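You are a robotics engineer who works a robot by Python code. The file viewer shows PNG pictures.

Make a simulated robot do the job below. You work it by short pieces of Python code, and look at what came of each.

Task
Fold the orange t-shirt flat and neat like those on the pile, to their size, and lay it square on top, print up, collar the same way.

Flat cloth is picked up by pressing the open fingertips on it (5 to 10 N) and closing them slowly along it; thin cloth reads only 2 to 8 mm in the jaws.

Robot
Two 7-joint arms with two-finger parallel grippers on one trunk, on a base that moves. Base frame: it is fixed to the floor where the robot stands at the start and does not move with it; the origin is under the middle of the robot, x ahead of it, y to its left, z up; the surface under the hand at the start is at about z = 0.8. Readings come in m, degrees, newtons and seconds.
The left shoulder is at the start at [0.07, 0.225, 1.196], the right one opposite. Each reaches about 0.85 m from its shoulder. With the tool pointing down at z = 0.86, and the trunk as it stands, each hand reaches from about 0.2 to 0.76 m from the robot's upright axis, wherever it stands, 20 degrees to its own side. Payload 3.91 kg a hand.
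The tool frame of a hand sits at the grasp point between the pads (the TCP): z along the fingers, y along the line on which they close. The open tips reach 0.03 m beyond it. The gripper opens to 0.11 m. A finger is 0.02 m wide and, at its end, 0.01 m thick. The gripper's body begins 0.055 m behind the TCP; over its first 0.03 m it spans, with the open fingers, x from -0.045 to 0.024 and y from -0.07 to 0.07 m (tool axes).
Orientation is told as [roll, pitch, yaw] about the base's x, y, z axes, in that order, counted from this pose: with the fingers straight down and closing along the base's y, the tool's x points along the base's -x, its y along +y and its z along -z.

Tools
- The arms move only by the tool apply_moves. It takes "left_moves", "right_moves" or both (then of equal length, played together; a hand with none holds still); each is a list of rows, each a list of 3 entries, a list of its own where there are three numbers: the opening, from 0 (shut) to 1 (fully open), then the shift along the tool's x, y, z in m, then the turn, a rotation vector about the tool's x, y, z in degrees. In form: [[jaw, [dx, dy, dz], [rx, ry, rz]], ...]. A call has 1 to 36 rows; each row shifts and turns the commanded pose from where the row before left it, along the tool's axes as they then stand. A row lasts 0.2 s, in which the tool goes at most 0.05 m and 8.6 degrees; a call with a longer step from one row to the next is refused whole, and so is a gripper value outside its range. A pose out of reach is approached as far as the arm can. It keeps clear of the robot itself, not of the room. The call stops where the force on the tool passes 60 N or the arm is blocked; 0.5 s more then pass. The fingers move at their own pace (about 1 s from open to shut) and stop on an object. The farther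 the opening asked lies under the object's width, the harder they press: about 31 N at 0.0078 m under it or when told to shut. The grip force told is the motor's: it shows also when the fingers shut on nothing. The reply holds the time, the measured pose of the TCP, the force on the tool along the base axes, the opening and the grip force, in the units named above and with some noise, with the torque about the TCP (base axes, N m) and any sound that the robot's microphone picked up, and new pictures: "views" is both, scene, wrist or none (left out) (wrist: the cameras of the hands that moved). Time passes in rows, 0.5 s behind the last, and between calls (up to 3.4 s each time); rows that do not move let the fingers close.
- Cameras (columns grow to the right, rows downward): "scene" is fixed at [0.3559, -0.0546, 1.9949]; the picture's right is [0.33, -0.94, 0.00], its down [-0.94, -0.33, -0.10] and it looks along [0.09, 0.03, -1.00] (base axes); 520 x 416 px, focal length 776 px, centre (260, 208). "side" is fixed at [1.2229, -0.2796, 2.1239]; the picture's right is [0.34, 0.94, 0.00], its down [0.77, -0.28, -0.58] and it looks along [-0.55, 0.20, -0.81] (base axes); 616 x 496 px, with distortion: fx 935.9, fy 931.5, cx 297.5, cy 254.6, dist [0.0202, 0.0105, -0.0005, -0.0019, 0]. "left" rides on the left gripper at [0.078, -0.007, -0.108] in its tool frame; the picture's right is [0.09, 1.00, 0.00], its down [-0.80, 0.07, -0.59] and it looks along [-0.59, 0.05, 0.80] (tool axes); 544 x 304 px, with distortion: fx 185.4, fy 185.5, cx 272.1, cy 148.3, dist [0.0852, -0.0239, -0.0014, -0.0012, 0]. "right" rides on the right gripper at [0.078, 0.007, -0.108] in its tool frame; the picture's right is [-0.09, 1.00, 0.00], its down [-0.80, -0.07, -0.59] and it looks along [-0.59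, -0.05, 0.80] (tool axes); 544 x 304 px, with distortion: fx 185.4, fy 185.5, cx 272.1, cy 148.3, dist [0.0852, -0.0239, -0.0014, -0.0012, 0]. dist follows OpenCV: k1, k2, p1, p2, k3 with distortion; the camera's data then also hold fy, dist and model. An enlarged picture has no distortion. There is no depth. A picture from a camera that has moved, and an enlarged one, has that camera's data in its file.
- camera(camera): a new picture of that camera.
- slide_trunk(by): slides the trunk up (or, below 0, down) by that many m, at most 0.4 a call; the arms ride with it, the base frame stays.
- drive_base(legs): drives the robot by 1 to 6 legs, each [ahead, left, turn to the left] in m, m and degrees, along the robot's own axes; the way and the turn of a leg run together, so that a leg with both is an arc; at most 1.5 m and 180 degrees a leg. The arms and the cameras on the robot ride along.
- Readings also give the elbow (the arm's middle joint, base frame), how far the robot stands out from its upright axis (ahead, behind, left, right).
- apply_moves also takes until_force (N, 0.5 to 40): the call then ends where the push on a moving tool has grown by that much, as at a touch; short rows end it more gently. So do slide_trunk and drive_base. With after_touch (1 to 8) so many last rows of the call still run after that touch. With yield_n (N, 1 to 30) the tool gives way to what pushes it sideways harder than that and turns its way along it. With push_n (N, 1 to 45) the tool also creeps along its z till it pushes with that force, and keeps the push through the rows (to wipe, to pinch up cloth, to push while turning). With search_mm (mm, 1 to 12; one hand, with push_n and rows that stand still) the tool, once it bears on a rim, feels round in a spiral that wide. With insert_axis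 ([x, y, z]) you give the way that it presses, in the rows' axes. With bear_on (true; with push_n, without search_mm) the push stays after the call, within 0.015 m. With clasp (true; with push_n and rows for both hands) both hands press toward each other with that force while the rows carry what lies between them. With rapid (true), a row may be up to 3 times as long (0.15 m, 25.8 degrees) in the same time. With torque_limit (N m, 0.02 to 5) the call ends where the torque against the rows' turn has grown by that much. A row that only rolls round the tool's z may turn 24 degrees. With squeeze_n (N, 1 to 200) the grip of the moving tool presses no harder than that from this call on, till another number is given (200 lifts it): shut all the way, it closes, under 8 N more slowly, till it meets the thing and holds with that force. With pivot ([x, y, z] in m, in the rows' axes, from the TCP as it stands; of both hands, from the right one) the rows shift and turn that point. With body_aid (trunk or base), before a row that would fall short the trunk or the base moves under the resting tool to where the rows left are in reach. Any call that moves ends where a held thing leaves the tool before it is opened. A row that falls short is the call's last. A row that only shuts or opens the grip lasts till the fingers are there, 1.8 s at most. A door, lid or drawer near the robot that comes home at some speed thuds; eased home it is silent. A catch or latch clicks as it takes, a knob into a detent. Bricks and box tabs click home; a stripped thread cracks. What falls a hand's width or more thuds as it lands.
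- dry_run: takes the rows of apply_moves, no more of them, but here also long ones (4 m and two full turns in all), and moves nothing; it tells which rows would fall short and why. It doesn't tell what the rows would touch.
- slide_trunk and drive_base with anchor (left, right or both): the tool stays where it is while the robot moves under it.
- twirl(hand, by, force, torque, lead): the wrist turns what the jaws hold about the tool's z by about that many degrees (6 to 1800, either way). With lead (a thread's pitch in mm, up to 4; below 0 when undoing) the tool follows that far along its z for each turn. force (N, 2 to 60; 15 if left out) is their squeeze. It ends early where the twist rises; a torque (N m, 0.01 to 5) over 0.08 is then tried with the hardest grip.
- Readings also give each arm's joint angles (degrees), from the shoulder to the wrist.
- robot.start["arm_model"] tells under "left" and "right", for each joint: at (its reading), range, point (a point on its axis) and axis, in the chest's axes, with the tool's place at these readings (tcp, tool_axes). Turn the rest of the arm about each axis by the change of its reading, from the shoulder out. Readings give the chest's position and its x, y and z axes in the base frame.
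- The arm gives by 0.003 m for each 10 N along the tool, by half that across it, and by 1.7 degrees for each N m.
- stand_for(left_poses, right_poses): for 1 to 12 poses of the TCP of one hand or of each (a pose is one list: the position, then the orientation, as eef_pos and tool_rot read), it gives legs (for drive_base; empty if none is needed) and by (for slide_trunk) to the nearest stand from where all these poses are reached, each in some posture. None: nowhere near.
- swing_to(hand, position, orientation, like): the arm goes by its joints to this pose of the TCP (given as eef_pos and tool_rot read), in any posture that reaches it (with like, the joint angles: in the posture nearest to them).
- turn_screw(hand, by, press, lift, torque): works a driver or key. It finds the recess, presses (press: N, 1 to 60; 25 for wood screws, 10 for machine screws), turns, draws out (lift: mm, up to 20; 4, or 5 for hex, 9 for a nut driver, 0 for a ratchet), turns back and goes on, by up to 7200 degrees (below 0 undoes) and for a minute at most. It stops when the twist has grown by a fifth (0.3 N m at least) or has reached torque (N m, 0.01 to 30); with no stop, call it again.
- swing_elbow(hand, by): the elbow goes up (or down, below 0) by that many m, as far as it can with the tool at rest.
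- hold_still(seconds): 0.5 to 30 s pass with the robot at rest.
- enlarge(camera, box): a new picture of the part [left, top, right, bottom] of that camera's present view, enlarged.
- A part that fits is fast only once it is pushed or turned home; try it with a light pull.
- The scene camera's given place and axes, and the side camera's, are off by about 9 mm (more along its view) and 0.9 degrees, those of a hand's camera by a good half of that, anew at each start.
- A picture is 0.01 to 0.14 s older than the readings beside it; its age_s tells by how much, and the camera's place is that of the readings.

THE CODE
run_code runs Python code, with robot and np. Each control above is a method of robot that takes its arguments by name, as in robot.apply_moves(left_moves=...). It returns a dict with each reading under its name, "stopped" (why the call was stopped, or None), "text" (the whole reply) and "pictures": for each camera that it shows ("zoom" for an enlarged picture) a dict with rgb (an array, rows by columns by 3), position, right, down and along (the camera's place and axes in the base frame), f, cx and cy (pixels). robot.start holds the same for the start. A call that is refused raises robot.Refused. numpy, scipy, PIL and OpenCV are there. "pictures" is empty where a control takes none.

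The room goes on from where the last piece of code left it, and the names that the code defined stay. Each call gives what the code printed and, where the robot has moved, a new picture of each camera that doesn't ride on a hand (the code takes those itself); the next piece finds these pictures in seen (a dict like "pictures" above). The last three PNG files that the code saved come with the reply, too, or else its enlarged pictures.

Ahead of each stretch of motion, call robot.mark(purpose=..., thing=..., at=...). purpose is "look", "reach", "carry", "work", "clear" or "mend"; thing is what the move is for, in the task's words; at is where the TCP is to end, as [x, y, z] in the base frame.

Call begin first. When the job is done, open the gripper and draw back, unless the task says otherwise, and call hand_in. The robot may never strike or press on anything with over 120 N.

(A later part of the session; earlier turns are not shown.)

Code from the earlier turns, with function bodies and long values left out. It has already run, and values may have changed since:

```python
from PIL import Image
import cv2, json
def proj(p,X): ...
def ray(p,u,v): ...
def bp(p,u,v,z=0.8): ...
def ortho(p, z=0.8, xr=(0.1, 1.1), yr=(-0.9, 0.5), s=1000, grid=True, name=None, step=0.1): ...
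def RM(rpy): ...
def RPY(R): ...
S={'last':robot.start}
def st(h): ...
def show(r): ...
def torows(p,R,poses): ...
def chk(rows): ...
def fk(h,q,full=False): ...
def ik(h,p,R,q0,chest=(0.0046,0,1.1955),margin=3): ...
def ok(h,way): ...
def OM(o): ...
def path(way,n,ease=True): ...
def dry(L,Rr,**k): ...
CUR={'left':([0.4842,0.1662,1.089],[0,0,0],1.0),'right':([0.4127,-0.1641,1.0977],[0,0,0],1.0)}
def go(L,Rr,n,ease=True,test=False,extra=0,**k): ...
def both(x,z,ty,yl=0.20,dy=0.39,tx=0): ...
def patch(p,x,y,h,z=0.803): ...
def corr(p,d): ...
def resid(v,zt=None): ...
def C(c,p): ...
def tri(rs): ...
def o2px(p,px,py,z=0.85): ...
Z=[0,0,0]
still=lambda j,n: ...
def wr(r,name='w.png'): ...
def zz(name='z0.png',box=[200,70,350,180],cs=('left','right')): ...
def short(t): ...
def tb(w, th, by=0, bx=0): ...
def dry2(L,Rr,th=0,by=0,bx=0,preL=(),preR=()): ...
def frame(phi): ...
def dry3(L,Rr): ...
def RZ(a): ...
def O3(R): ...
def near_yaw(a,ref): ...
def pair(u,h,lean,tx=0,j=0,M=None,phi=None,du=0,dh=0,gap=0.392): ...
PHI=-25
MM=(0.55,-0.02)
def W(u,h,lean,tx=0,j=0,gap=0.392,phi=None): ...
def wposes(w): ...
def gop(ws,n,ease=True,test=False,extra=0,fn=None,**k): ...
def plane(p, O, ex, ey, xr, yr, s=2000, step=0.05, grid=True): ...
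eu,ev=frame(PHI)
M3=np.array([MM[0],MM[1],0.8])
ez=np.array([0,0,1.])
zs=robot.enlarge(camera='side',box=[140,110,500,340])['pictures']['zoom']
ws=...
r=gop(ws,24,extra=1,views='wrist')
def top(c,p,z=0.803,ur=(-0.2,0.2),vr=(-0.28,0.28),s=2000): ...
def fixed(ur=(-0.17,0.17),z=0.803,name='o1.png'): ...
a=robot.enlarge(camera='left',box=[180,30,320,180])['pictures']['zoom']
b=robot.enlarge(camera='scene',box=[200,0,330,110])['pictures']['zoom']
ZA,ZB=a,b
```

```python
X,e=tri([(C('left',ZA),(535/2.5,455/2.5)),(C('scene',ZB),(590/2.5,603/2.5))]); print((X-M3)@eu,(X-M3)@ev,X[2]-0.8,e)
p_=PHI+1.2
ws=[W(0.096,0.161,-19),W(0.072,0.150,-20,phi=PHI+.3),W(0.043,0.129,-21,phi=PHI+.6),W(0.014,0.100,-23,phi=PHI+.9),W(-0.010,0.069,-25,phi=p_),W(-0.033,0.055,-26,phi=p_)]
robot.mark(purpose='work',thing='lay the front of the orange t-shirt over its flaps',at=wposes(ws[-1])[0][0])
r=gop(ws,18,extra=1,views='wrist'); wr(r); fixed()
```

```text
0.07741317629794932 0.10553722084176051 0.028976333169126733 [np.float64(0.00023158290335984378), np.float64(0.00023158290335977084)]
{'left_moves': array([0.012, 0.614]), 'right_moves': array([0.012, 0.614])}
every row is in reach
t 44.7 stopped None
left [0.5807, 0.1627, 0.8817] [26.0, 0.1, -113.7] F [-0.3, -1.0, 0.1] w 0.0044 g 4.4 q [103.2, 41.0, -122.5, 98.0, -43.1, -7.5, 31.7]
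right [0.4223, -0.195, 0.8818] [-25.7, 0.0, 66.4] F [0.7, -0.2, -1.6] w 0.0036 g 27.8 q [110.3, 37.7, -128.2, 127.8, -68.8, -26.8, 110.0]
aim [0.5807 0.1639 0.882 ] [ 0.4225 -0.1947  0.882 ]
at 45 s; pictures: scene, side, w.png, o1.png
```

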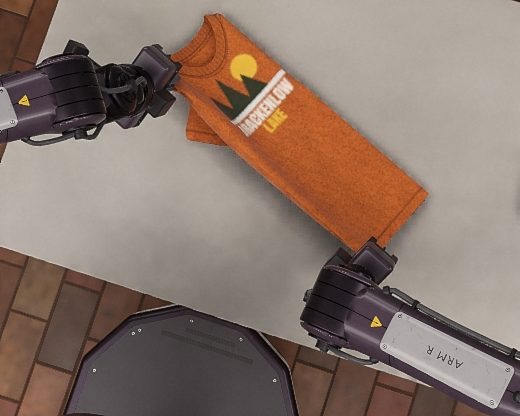

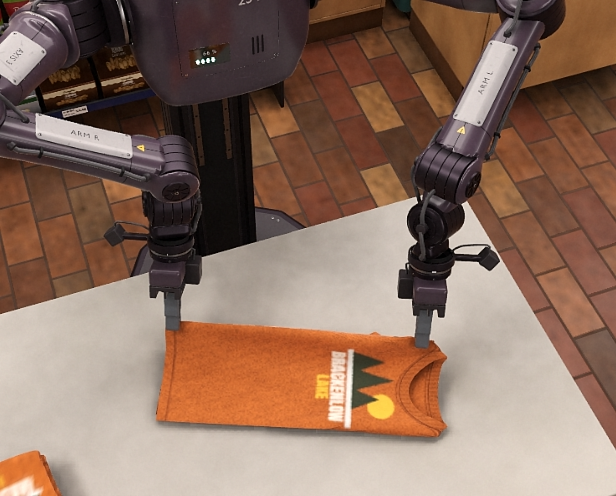

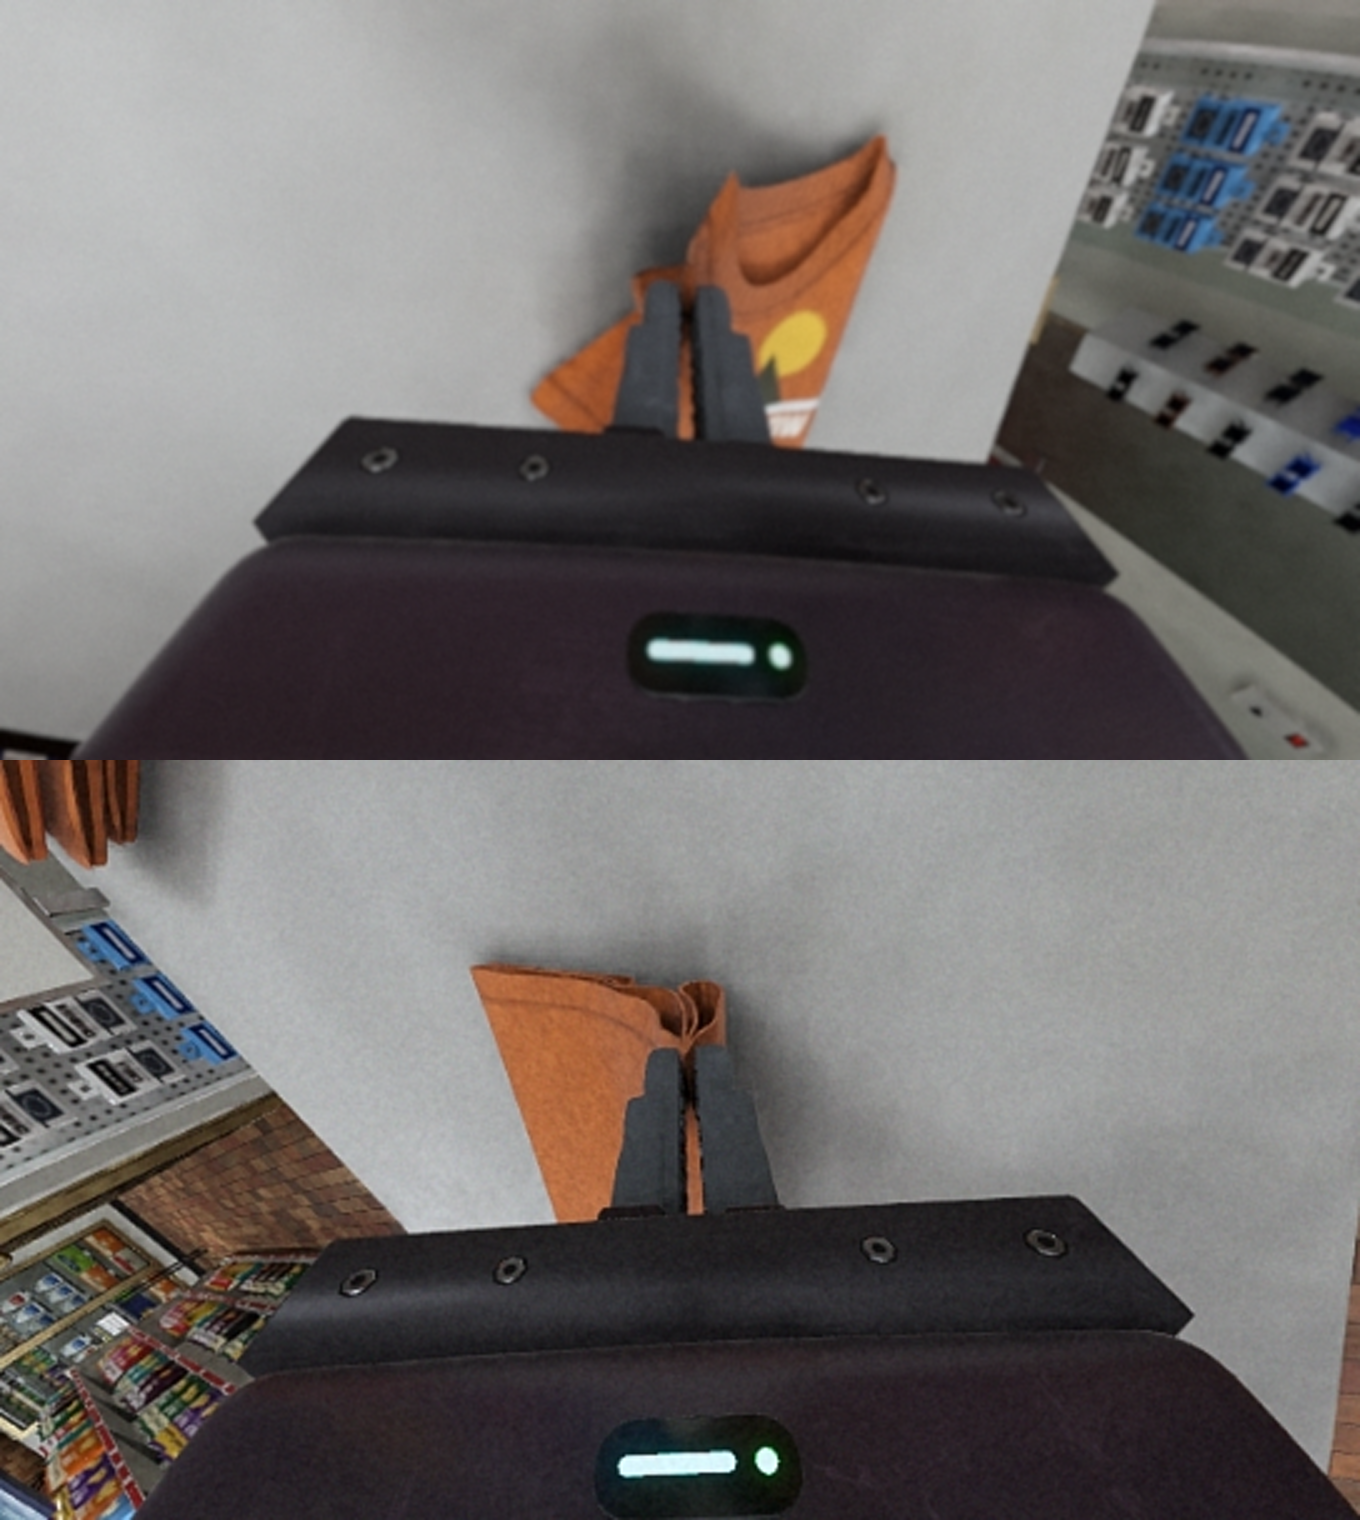

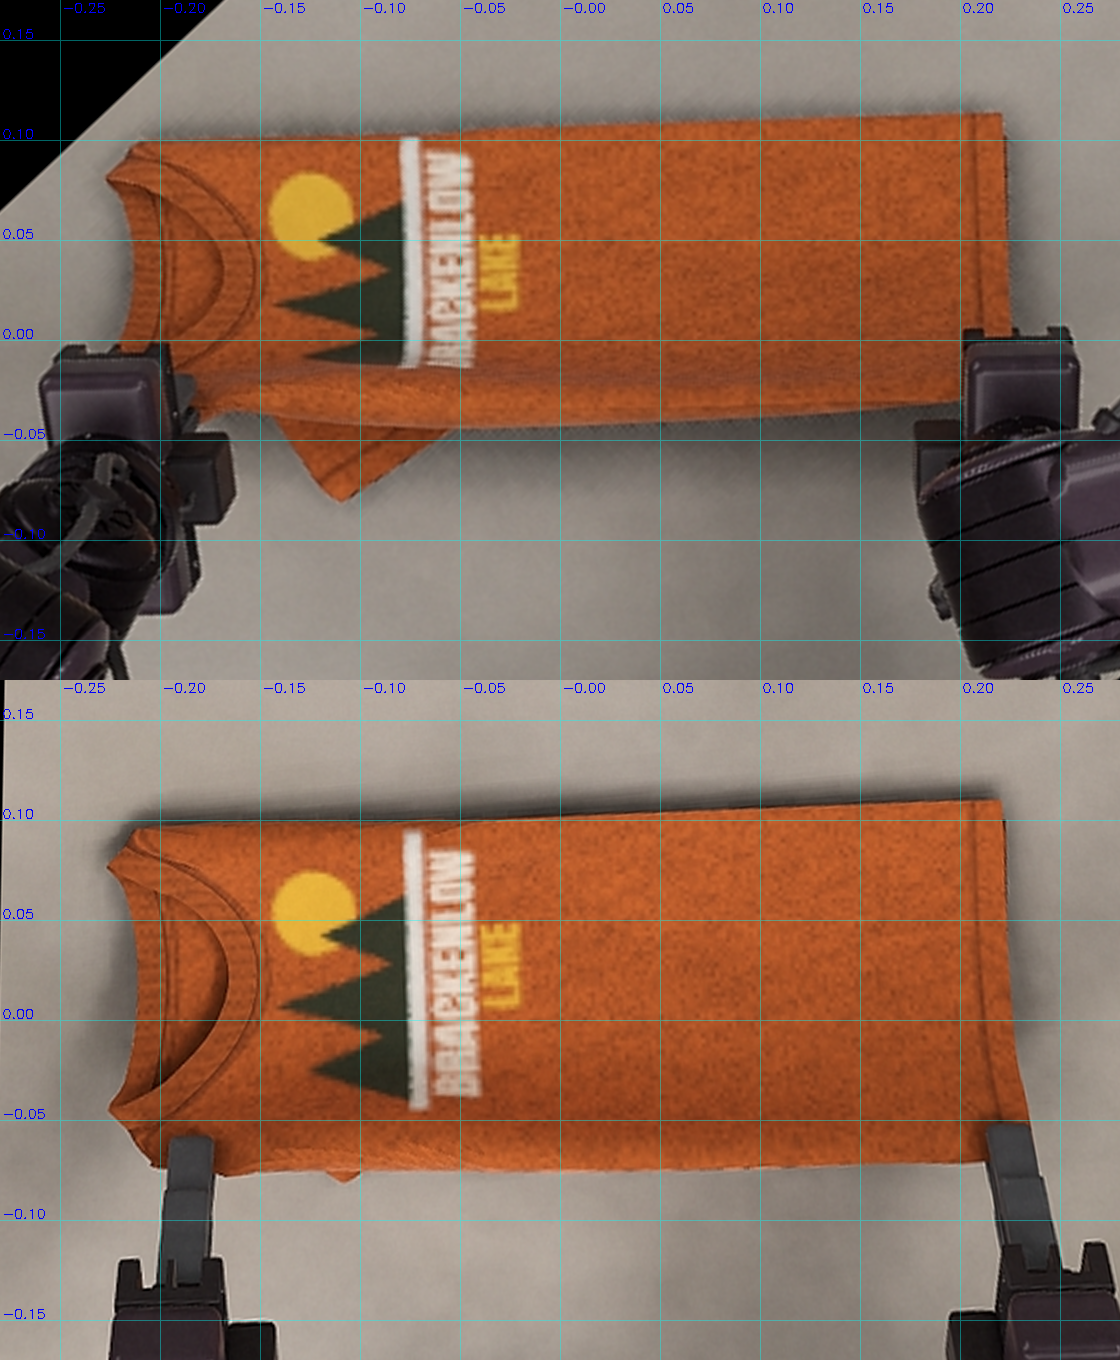

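```python
def endview(c,vv,ur=(-0.12,0.13),hr=(-0.02,0.09),box=[170,50,330,140]):
    zp=robot.enlarge(camera=c,box=box)['pictures']['zoom']; S['z'+c]=zp
    return zp,plane(C(c,zp),M3+vv*ev,eu,ez,ur,hr,s=5000,step=0.02)
zp,im=endview('right',-0.225)
Image.fromarray(cv2.resize(zp['rgb'],None,fx=2.5,fy=2.5,interpolation=cv2.INTER_CUBIC)).save('z0.png'); Image.fromarray(im).save('z1.png')
```

```text
at 45 s; pictures: z0.png, z1.png
```

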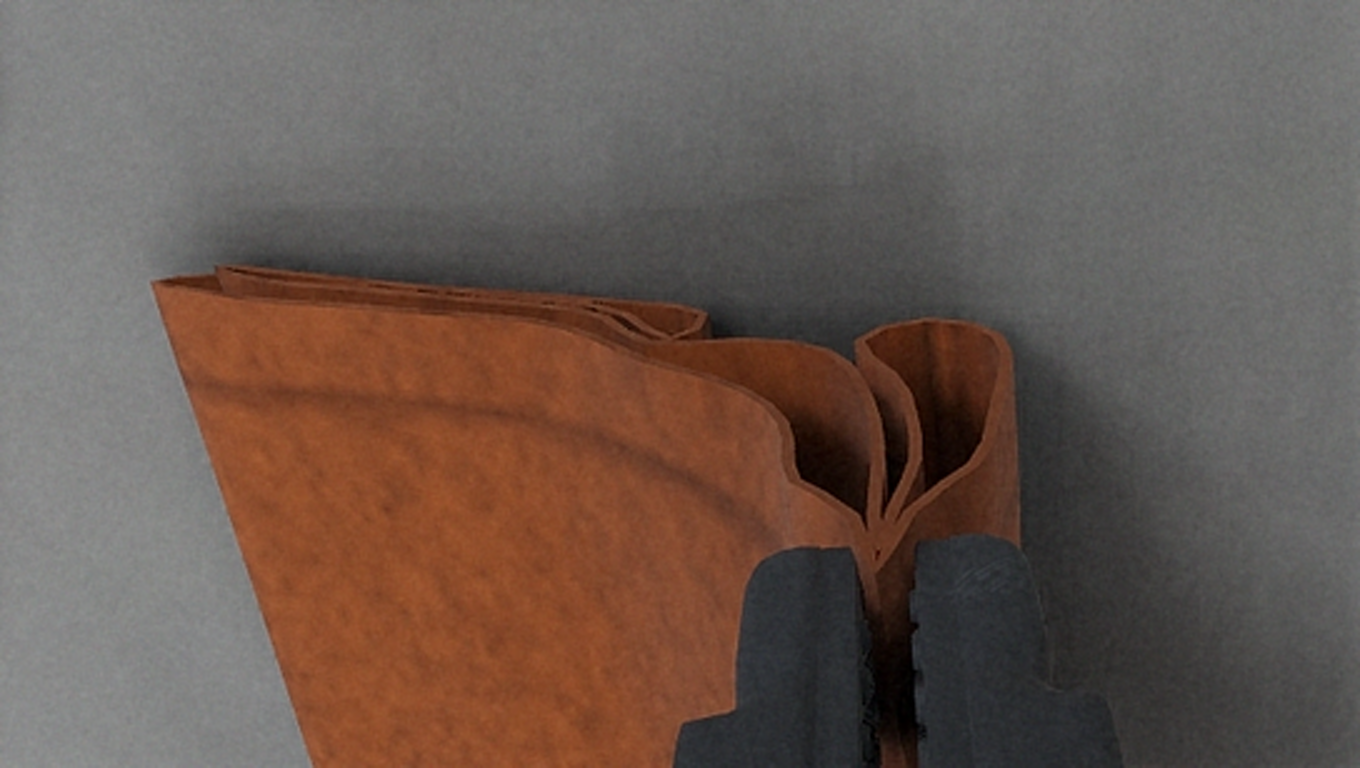

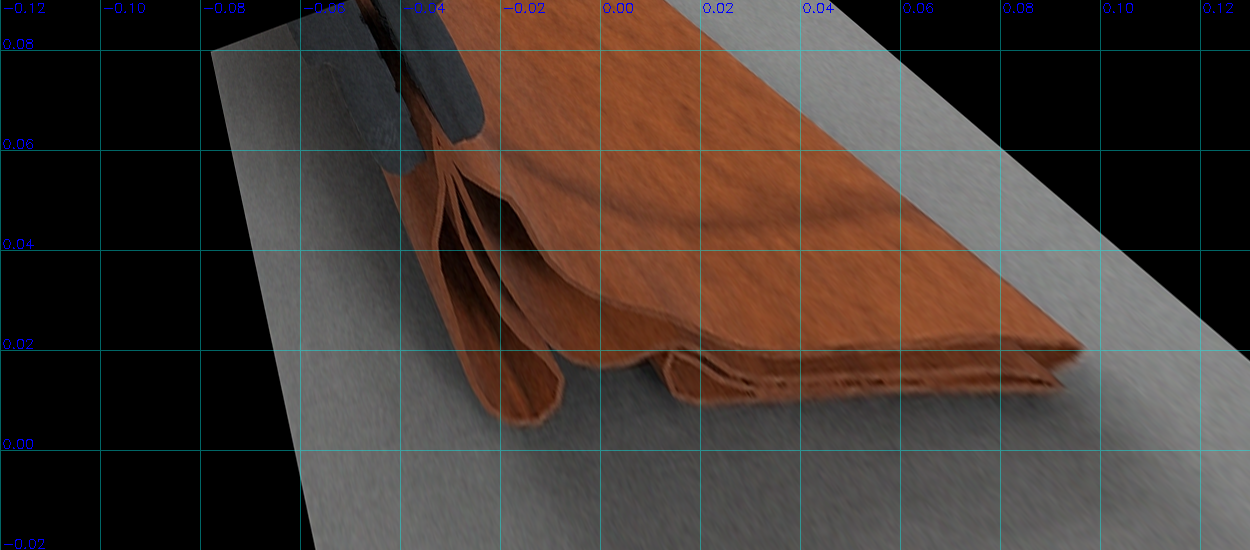

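```python
ws=[W(-0.051,0.045,-28,phi=p_),W(-0.065,0.029,-31,phi=p_),W(-0.072,0.013,-33,phi=p_)]
robot.mark(purpose='work',thing='fold the near side of the orange t-shirt under',at=wposes(ws[-1])[0][0])
r=gop(ws,9,extra=1,views='wrist'); wr(r); fixed(z=0.808)
zp,im=endview('right',-0.224,box=[130,50,330,160]); Image.fromarray(im).save('z1.png')
```

```text
{'left_moves': array([0.009, 1.173]), 'right_moves': array([0.009, 1.173])}
every row is in reach
t 46.8 stopped None
left [0.5418, 0.183, 0.8377] [32.8, -0.2, -113.7] F [0.9, 0.8, 0.2] w 0.0044 g 4.6 q [95.1, 52.0, -123.4, 106.9, -30.4, -19.7, 22.2]
right [0.3843, -0.1771, 0.8386] [-33.2, 0.2, 66.1] F [-0.2, -1.2, -2.6] w 0.0036 g 28.0 q [100.1, 23.5, -131.6, 128.6, -76.2, -41.7, 131.6]
aim [0.5424 0.1817 0.8382] [ 0.3842 -0.1769  0.8382]
at 47 s; pictures: scene, side, w.png, o1.png, z1.png
```

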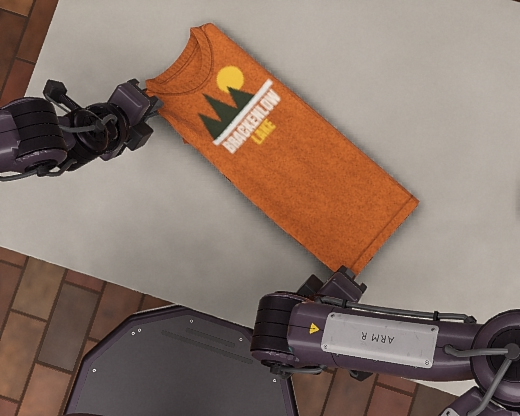

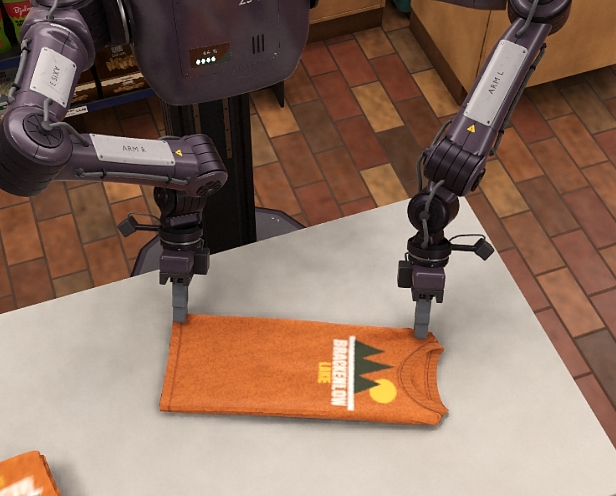

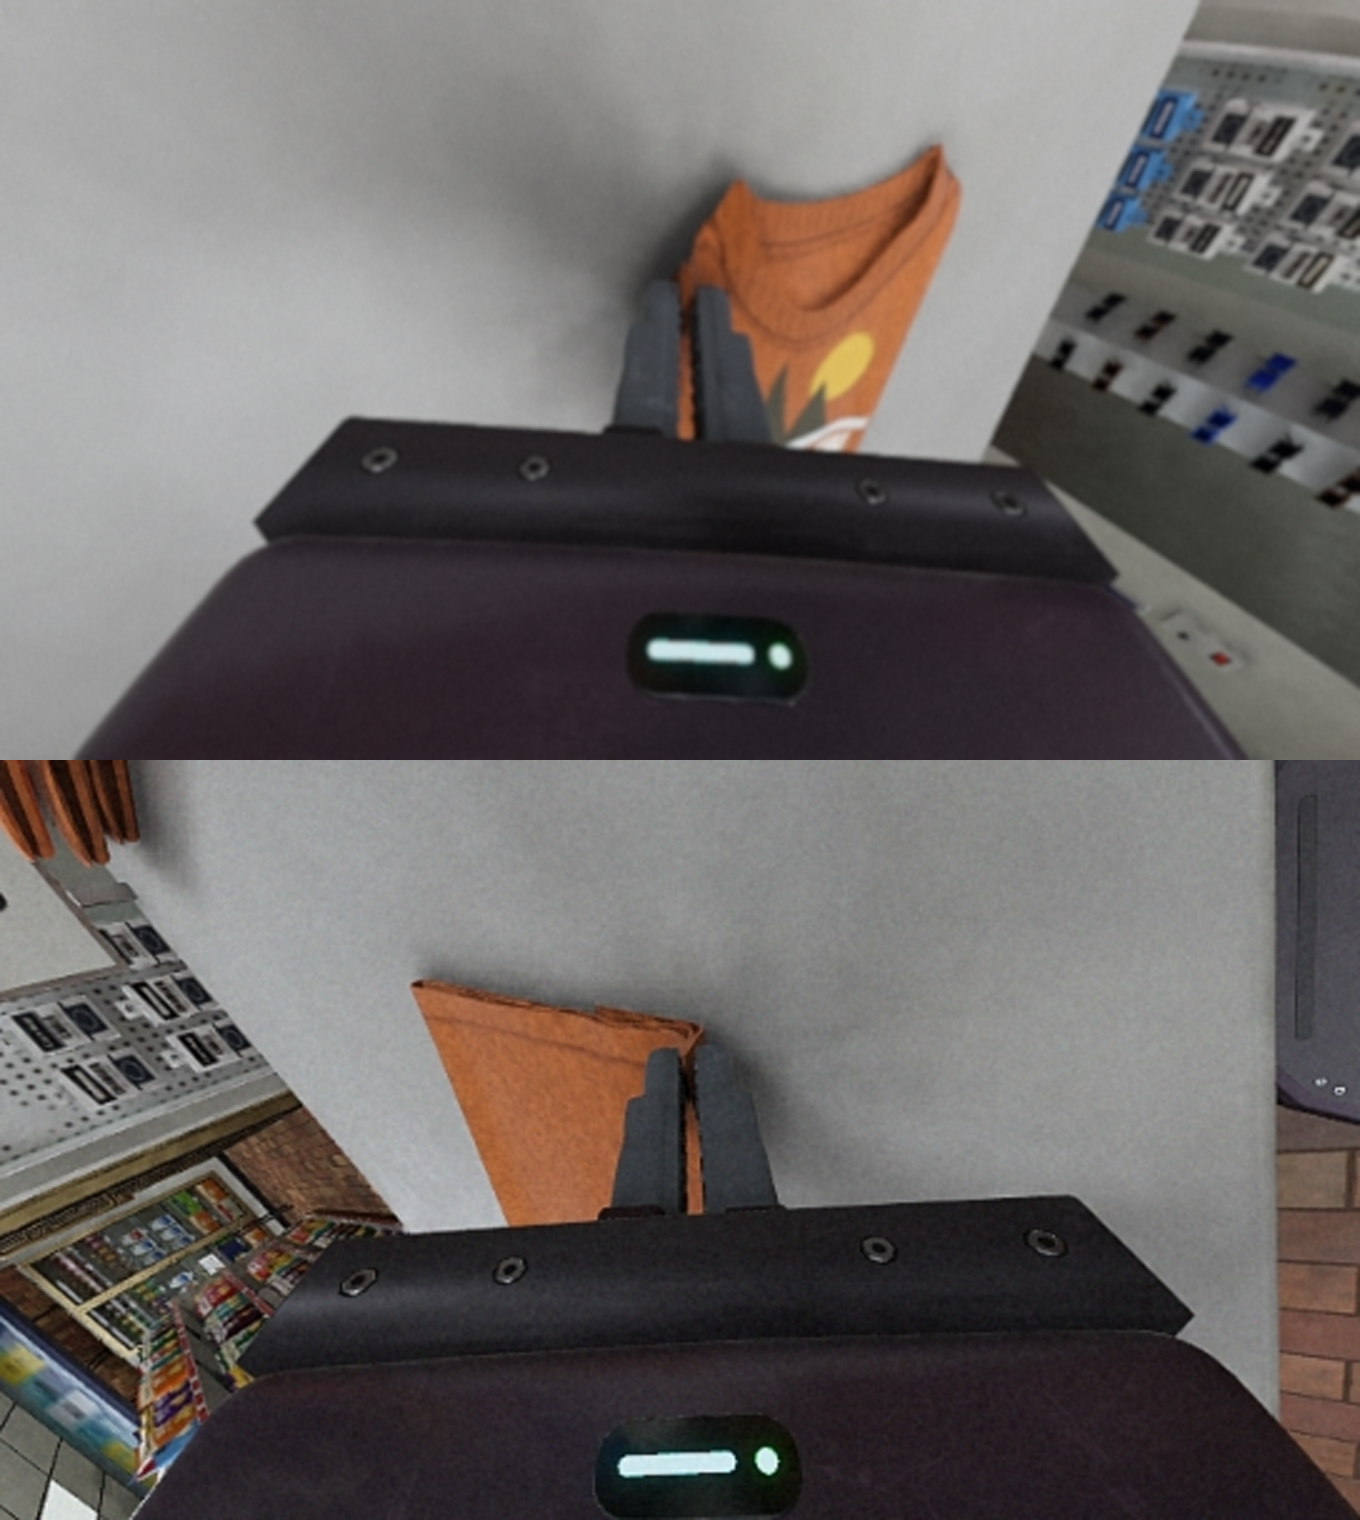

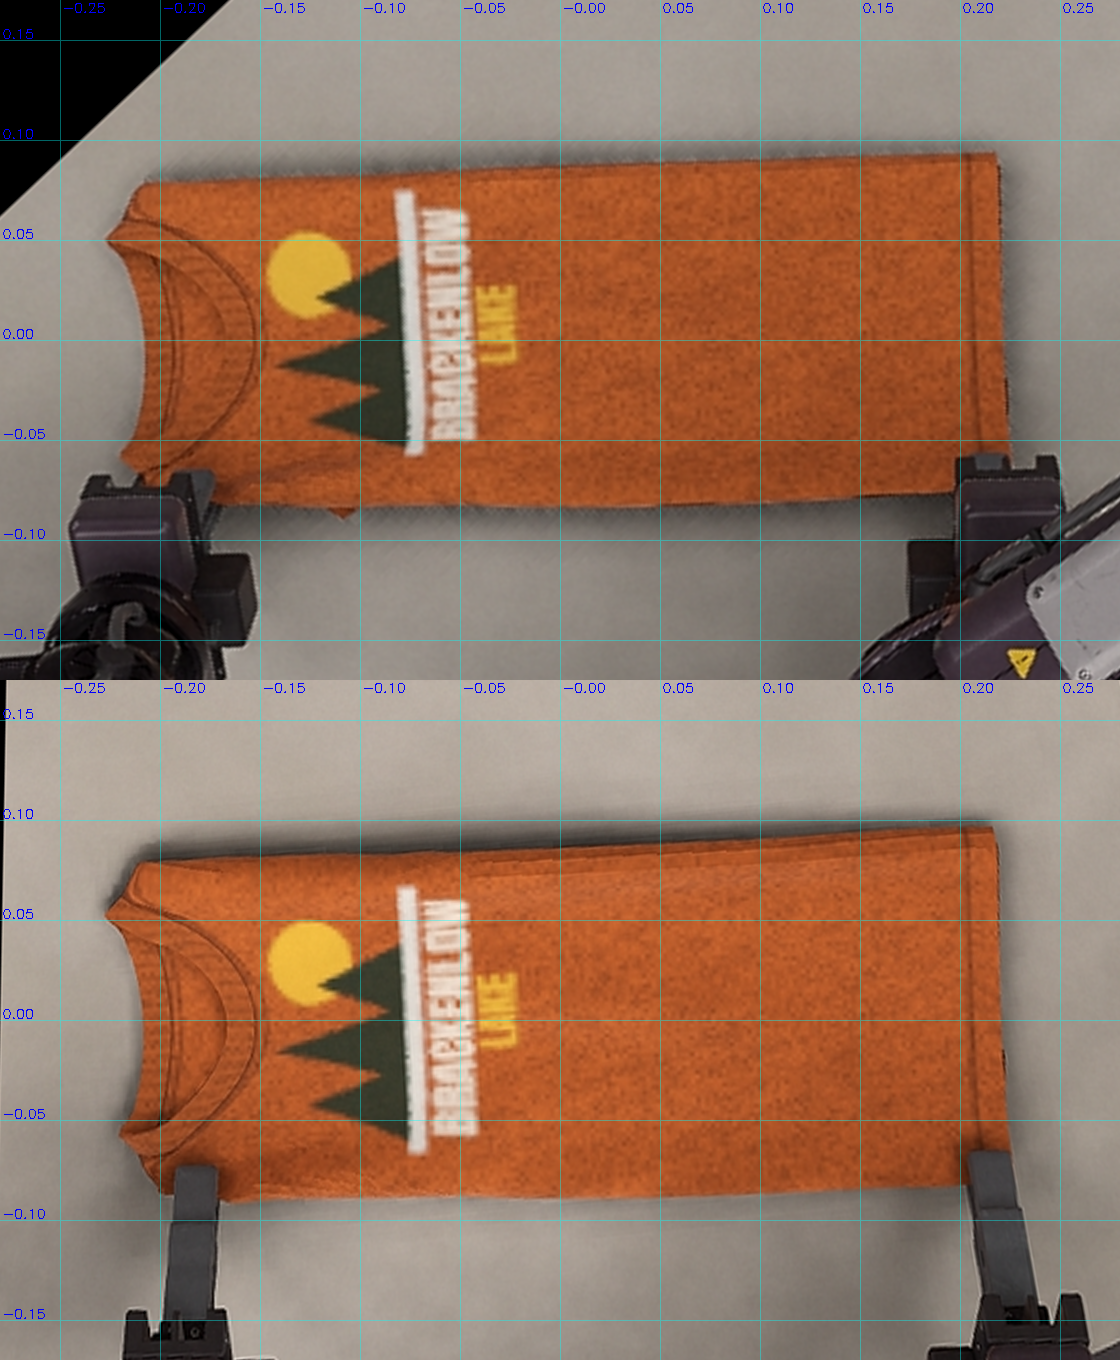

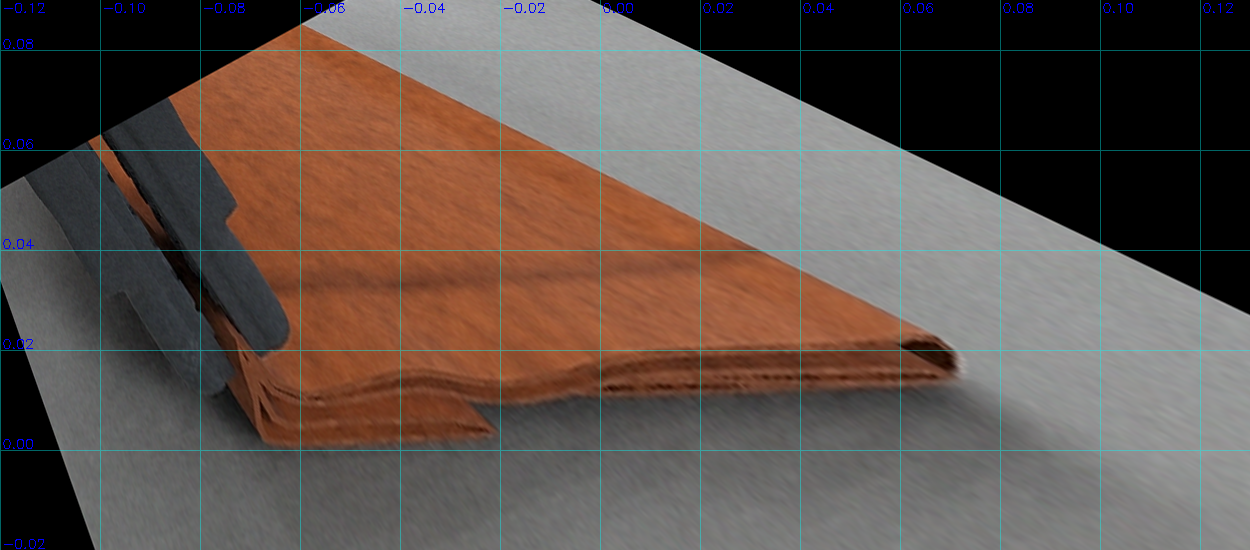

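```python
def w2(w):
    x,y,phi,h,lean,sp,gap,j=w
    a,b=frame(phi); out=[]
    for sg,yaw in((-1,0),(1,180)):
        R=RZ(phi)@OM([lean,sg*sp,yaw]); tip=np.array([x,y,0.8+h])+sg*gap/2*a
        out.append((list(tip-0.03*R[:,2]),near_yaw(O3(R),yaw+phi),j))
    return out
def dryw(ws):
    L=[w2(w)[0] for w in ws]; Rr=[w2(w)[1] for w in ws]
    pl=([0.50,0.15,0.92],[0,-15,-70]); pr=([0.48,-0.16,0.94],[0,-10,110])
    return short(dry([pl]+L,[pr]+Rr))
N=M3-0.002*ev
for sp in(0,4,8,12):
  for by in(-0.42,-0.50):
    ws=[[N[0],N[1],-23.2,0.06,0,sp,0.132,0],[N[0],N[1],-23.2,0.004,0,sp,0.132,0],[N[0],N[1],-23.2,0.24,0,sp,0.132,0],[0.6,-0.51-by,-82,0.31,15,sp,0.132,0],[0.81,-0.487-by,-82,0.29,40,sp,0.132,0],[0.70,-0.50-by,-82,0.20,42,sp,0.132,0],[0.588,-0.519-by,-82,0.078,50,sp,0.132,0],[0.54,-0.526-by,-82,0.10,50,sp,0.132,0]]
    print(sp,by,dryw(ws))
```

```text
0 -0.42 left hand would fall short: row 2, 6 (row 2: the arm would meet the other arm; short by 0.02 m and 6.0 degrees; the last pose is in reach with the trunk moved by 0.05 m)
0 -0.5 left hand would fall short: row 2 (row 2: the arm would meet the other arm; short by 0.02 m and 6.0 degrees) | right hand would fall short: row 5 (row 5: the arm would meet the other arm; short by 0.071 m and 57.0 degrees)
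4 -0.42 every row is in reach
4 -0.5 every row is in reach
8 -0.42 right hand would fall short: row 4 (row 4: joint 3 at its end; short by 0.012 m and 0.0 degrees)
8 -0.5 right hand would fall short: row 4 (row 4: joint 3 at its end; short by 0.012 m and 0.0 degrees)
12 -0.42 right hand would fall short: row 3, 4, 5 (row 3: joint 3 at its end; short by 0.024 m and 0.0 degrees)
12 -0.5 right hand would fall short: row 3, 4 (row 3: joint 3 at its end; short by 0.024 m and 0.0 degrees)
at 47 s; pictures: scene, side
```

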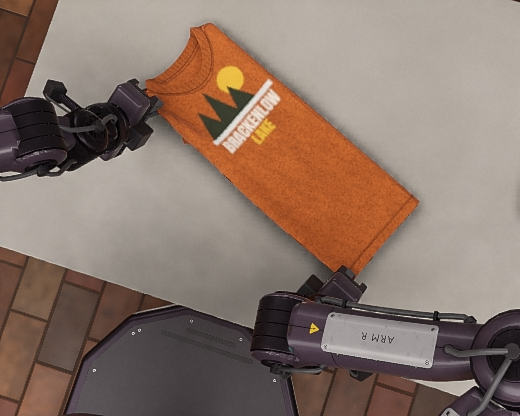

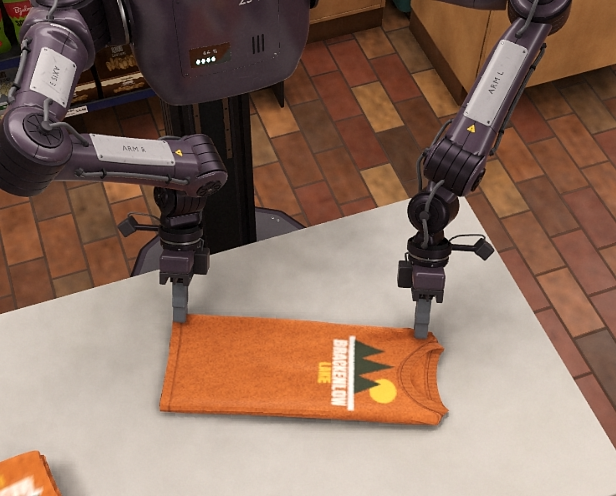

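```python
robot.mark(purpose='clear',thing='orange t-shirt, near fold',at=wposes(W(-0.098,0.055,-28,phi=p_))[0][0])
r=robot.apply_moves(left_moves=[[0.14,Z,Z]],right_moves=[[0.14,Z,Z]]); show(r)
S['w'][7]=0.14
r=gop([W(-0.087,0.026,-32,j=0.15,phi=p_),W(-0.098,0.06,-26,j=0.3,phi=p_)],6,views='wrist'); wr(r); fixed(z=0.808)
```

```text
t 52.0 stopped None
left [0.5421, 0.1826, 0.838] [32.8, -0.2, -113.7] F [-0.8, 0.6, 0.2] w 0.0153 g 0.1 q [95.2, 51.9, -123.4, 106.8, -30.5, -19.6, 22.3]
right [0.3845, -0.1771, 0.838] [-33.1, 0.2, 66.1] F [-0.3, -1.3, -2.4] w 0.0156 g 0.1 q [100.1, 23.5, -131.6, 128.5, -76.1, -41.6, 131.4]
{'left_moves': array([0.013, 2.065]), 'right_moves': array([0.013, 2.065])}
every row is in reach
t 53.7 stopped None
left [0.5221, 0.1915, 0.8875] [26.0, -0.1, -113.9] F [-0.4, 0.2, -0.3] w 0.0333 g 0.1 q [103.2, 53.8, -120.0, 111.5, -46.7, -13.2, 29.2]
right [0.3624, -0.1673, 0.8875] [-26.2, -0.3, 66.2] F [-0.3, -1.7, -3.1] w 0.0328 g 0.1 q [110.9, 27.7, -127.2, 137.2, -74.7, -27.1, 130.5]
aim [0.5218 0.1914 0.887 ] [ 0.3636 -0.1672  0.887 ]
at 54 s; pictures: scene, side, w.png, o1.png
```

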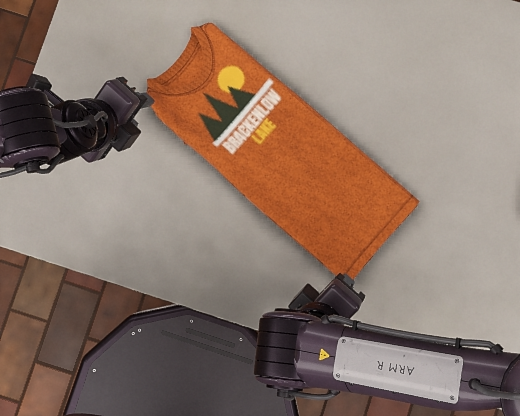

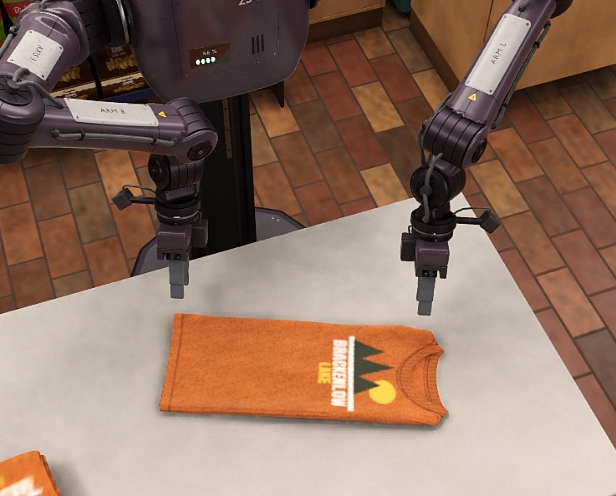

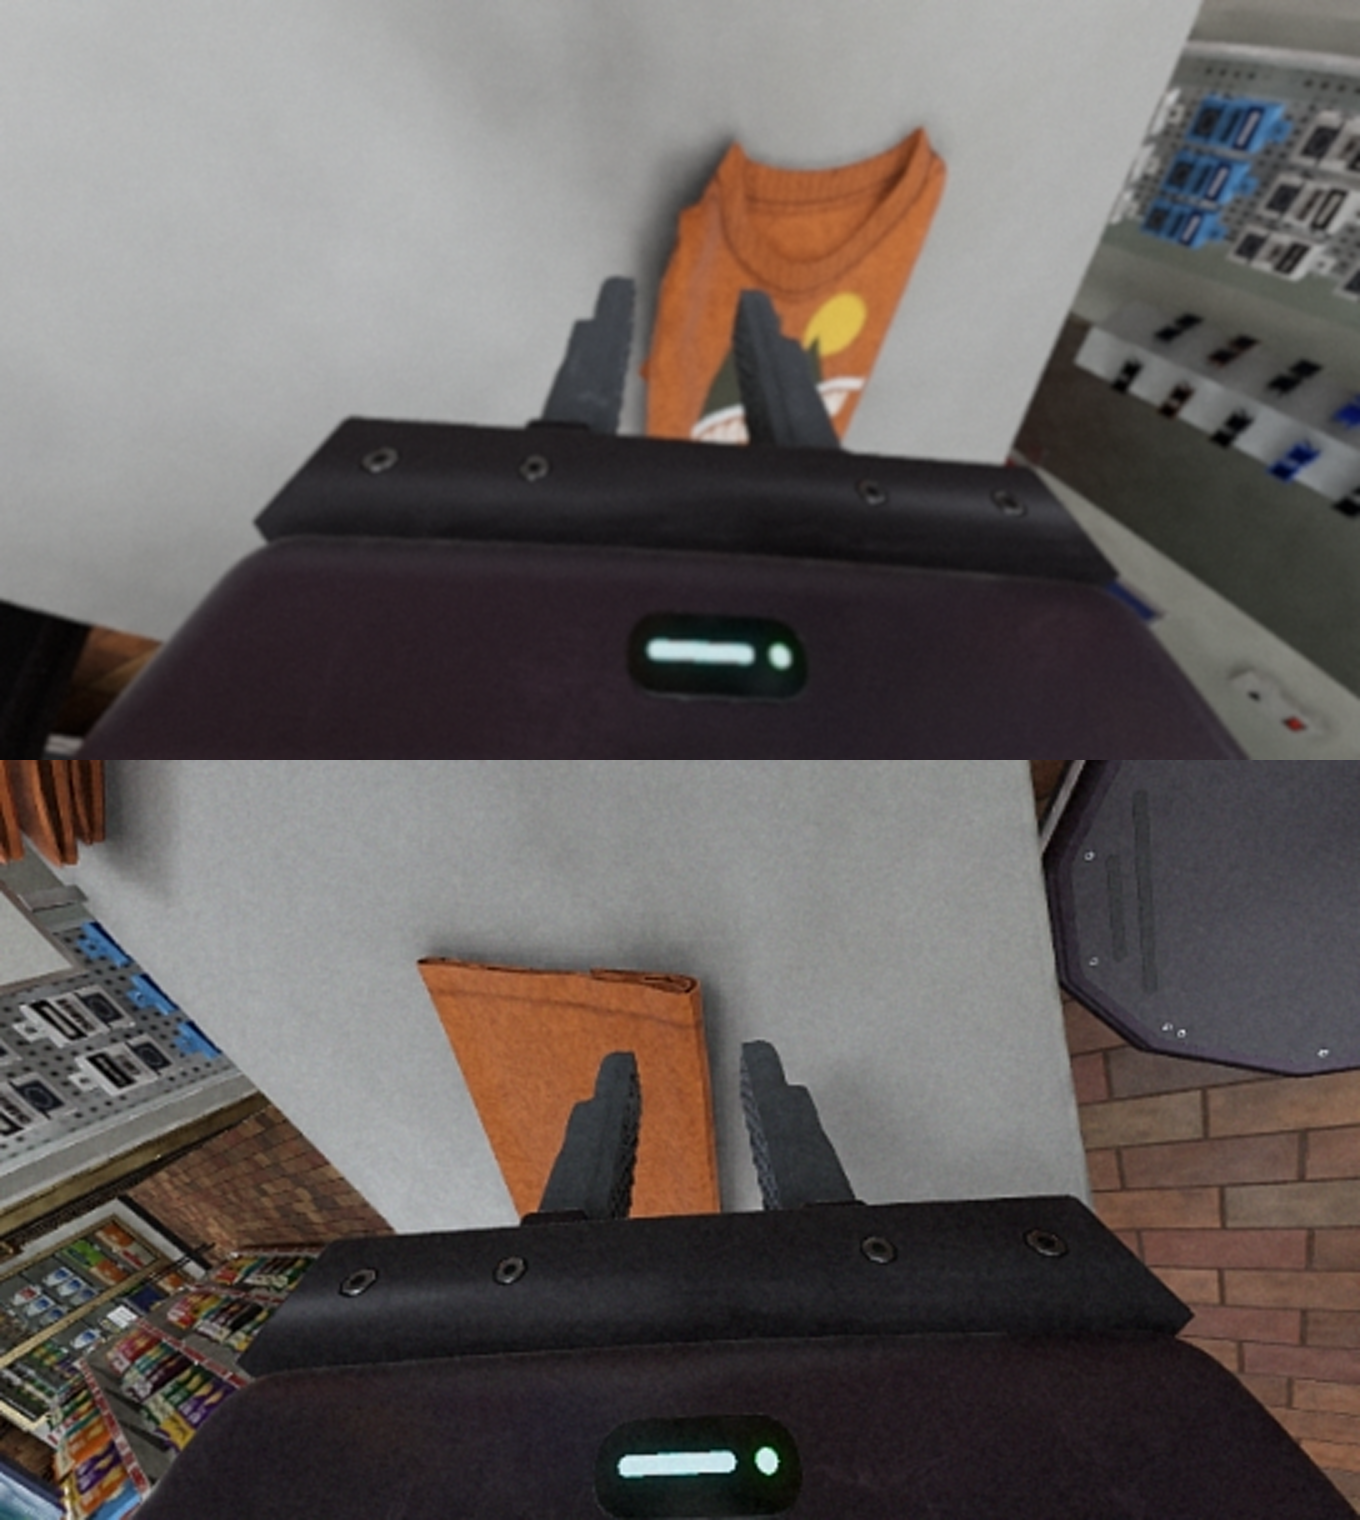

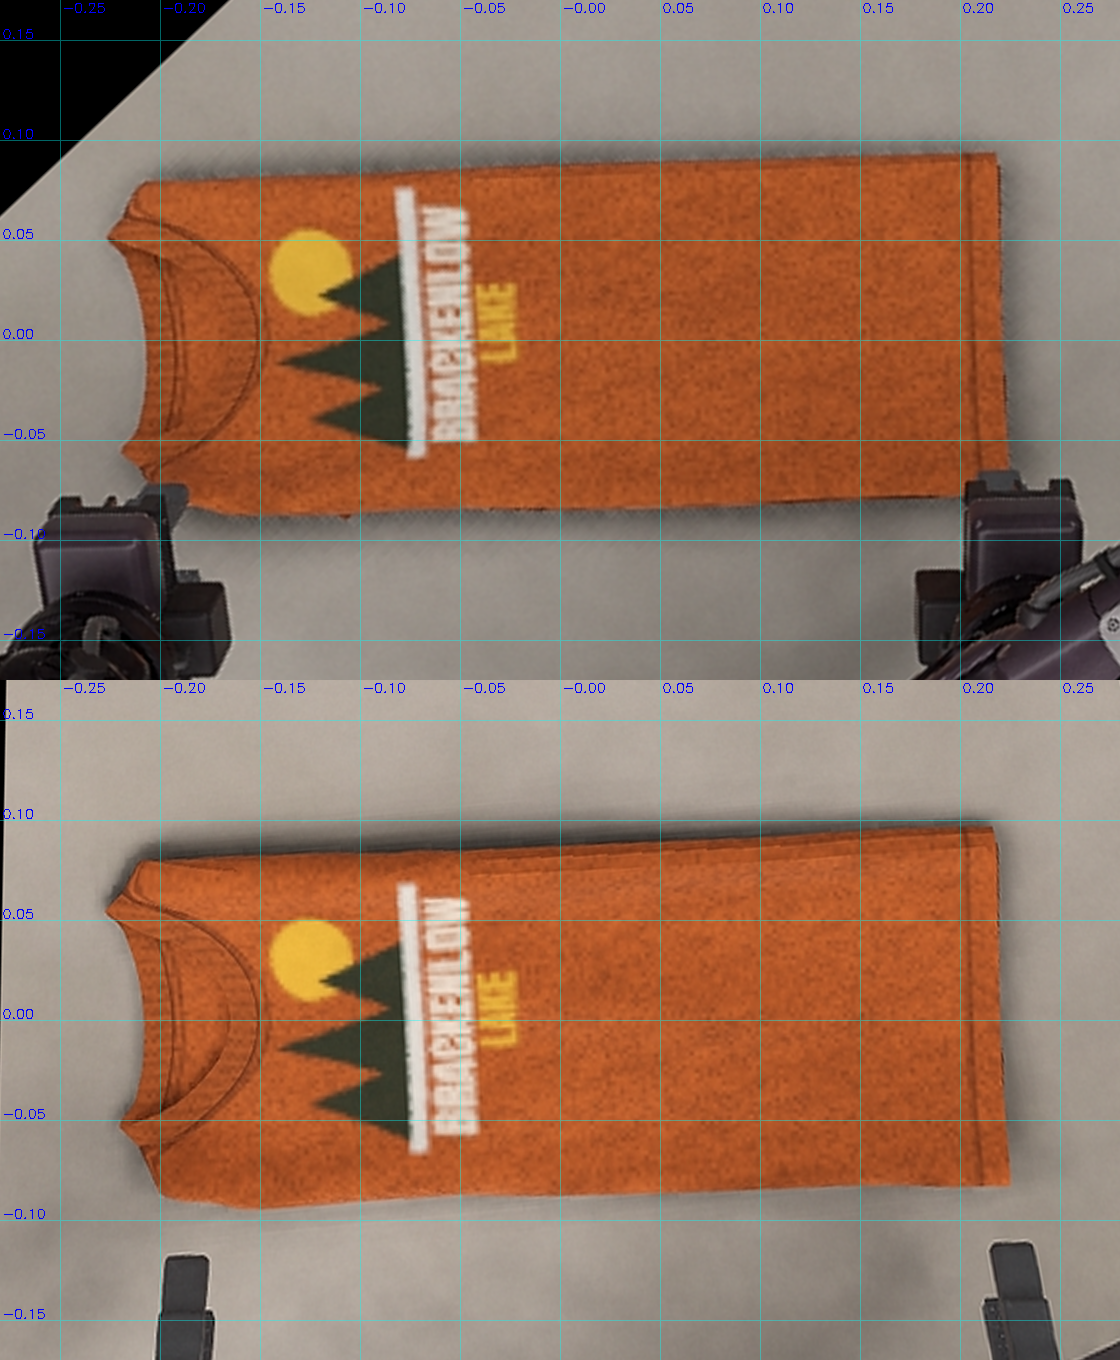

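```python
N=M3-0.002*ev+0.001*eu; PH2=-23.2
wa=[N[0],N[1],PH2,0.055,0,4.5,0.132,0.41]; wb=[N[0],N[1],PH2,0.016,0,4.5,0.132,0.41]
A,B=w2(wa),w2(wb); print(CUR)
midL=([0.495,0.09,0.905],[-3,-13,-65],0.41); midR=([0.51,-0.125,0.91],[-3,-8,115],0.41)
robot.mark(purpose='reach',thing='orange t-shirt, middle of the folded strip',at=B[0][0])
r=go([midL,A[0],B[0]],[midR,A[1],B[1]],19,views='wrist')
if r: S['w']=wb; wr(r)
```

```text
{'left': ([np.float64(0.5217872326480061), np.float64(0.19141640829385706), np.float64(0.8869638213889751)], [np.float64(-11.134753862165308), np.float64(-23.646457361909086), np.float64(-116.13792221227457)], np.float64(0.3)), 'right': ([np.float64(0.3635974764778692), np.float64(-0.16724778150327427), np.float64(0.8869638213889751)], [np.float64(-11.134753862165317), np.float64(-23.646457361909075), np.float64(63.86207778772544)], np.float64(0.3))}
{'left_moves': array([0.022, 7.75 ]), 'right_moves': array([0.023, 7.922])}
every row is in reach
t 59.7 stopped None
left [0.4873, 0.0041, 0.8456] [0.2, -4.7, -23.2] F [0.8, 0.0, 0.3] w 0.0455 g 0.2 q [92.8, 11.3, -109.8, 86.5, -68.1, -0.3, 142.2]
right [0.6128, -0.0492, 0.8454] [0.0, -4.5, 157.0] F [1.1, -0.5, 0.5] w 0.0447 g 0.0 q [93.1, -5.8, -130.8, 40.0, -64.2, 36.6, -15.0]
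at 60 s; pictures: scene, side, w.png
```

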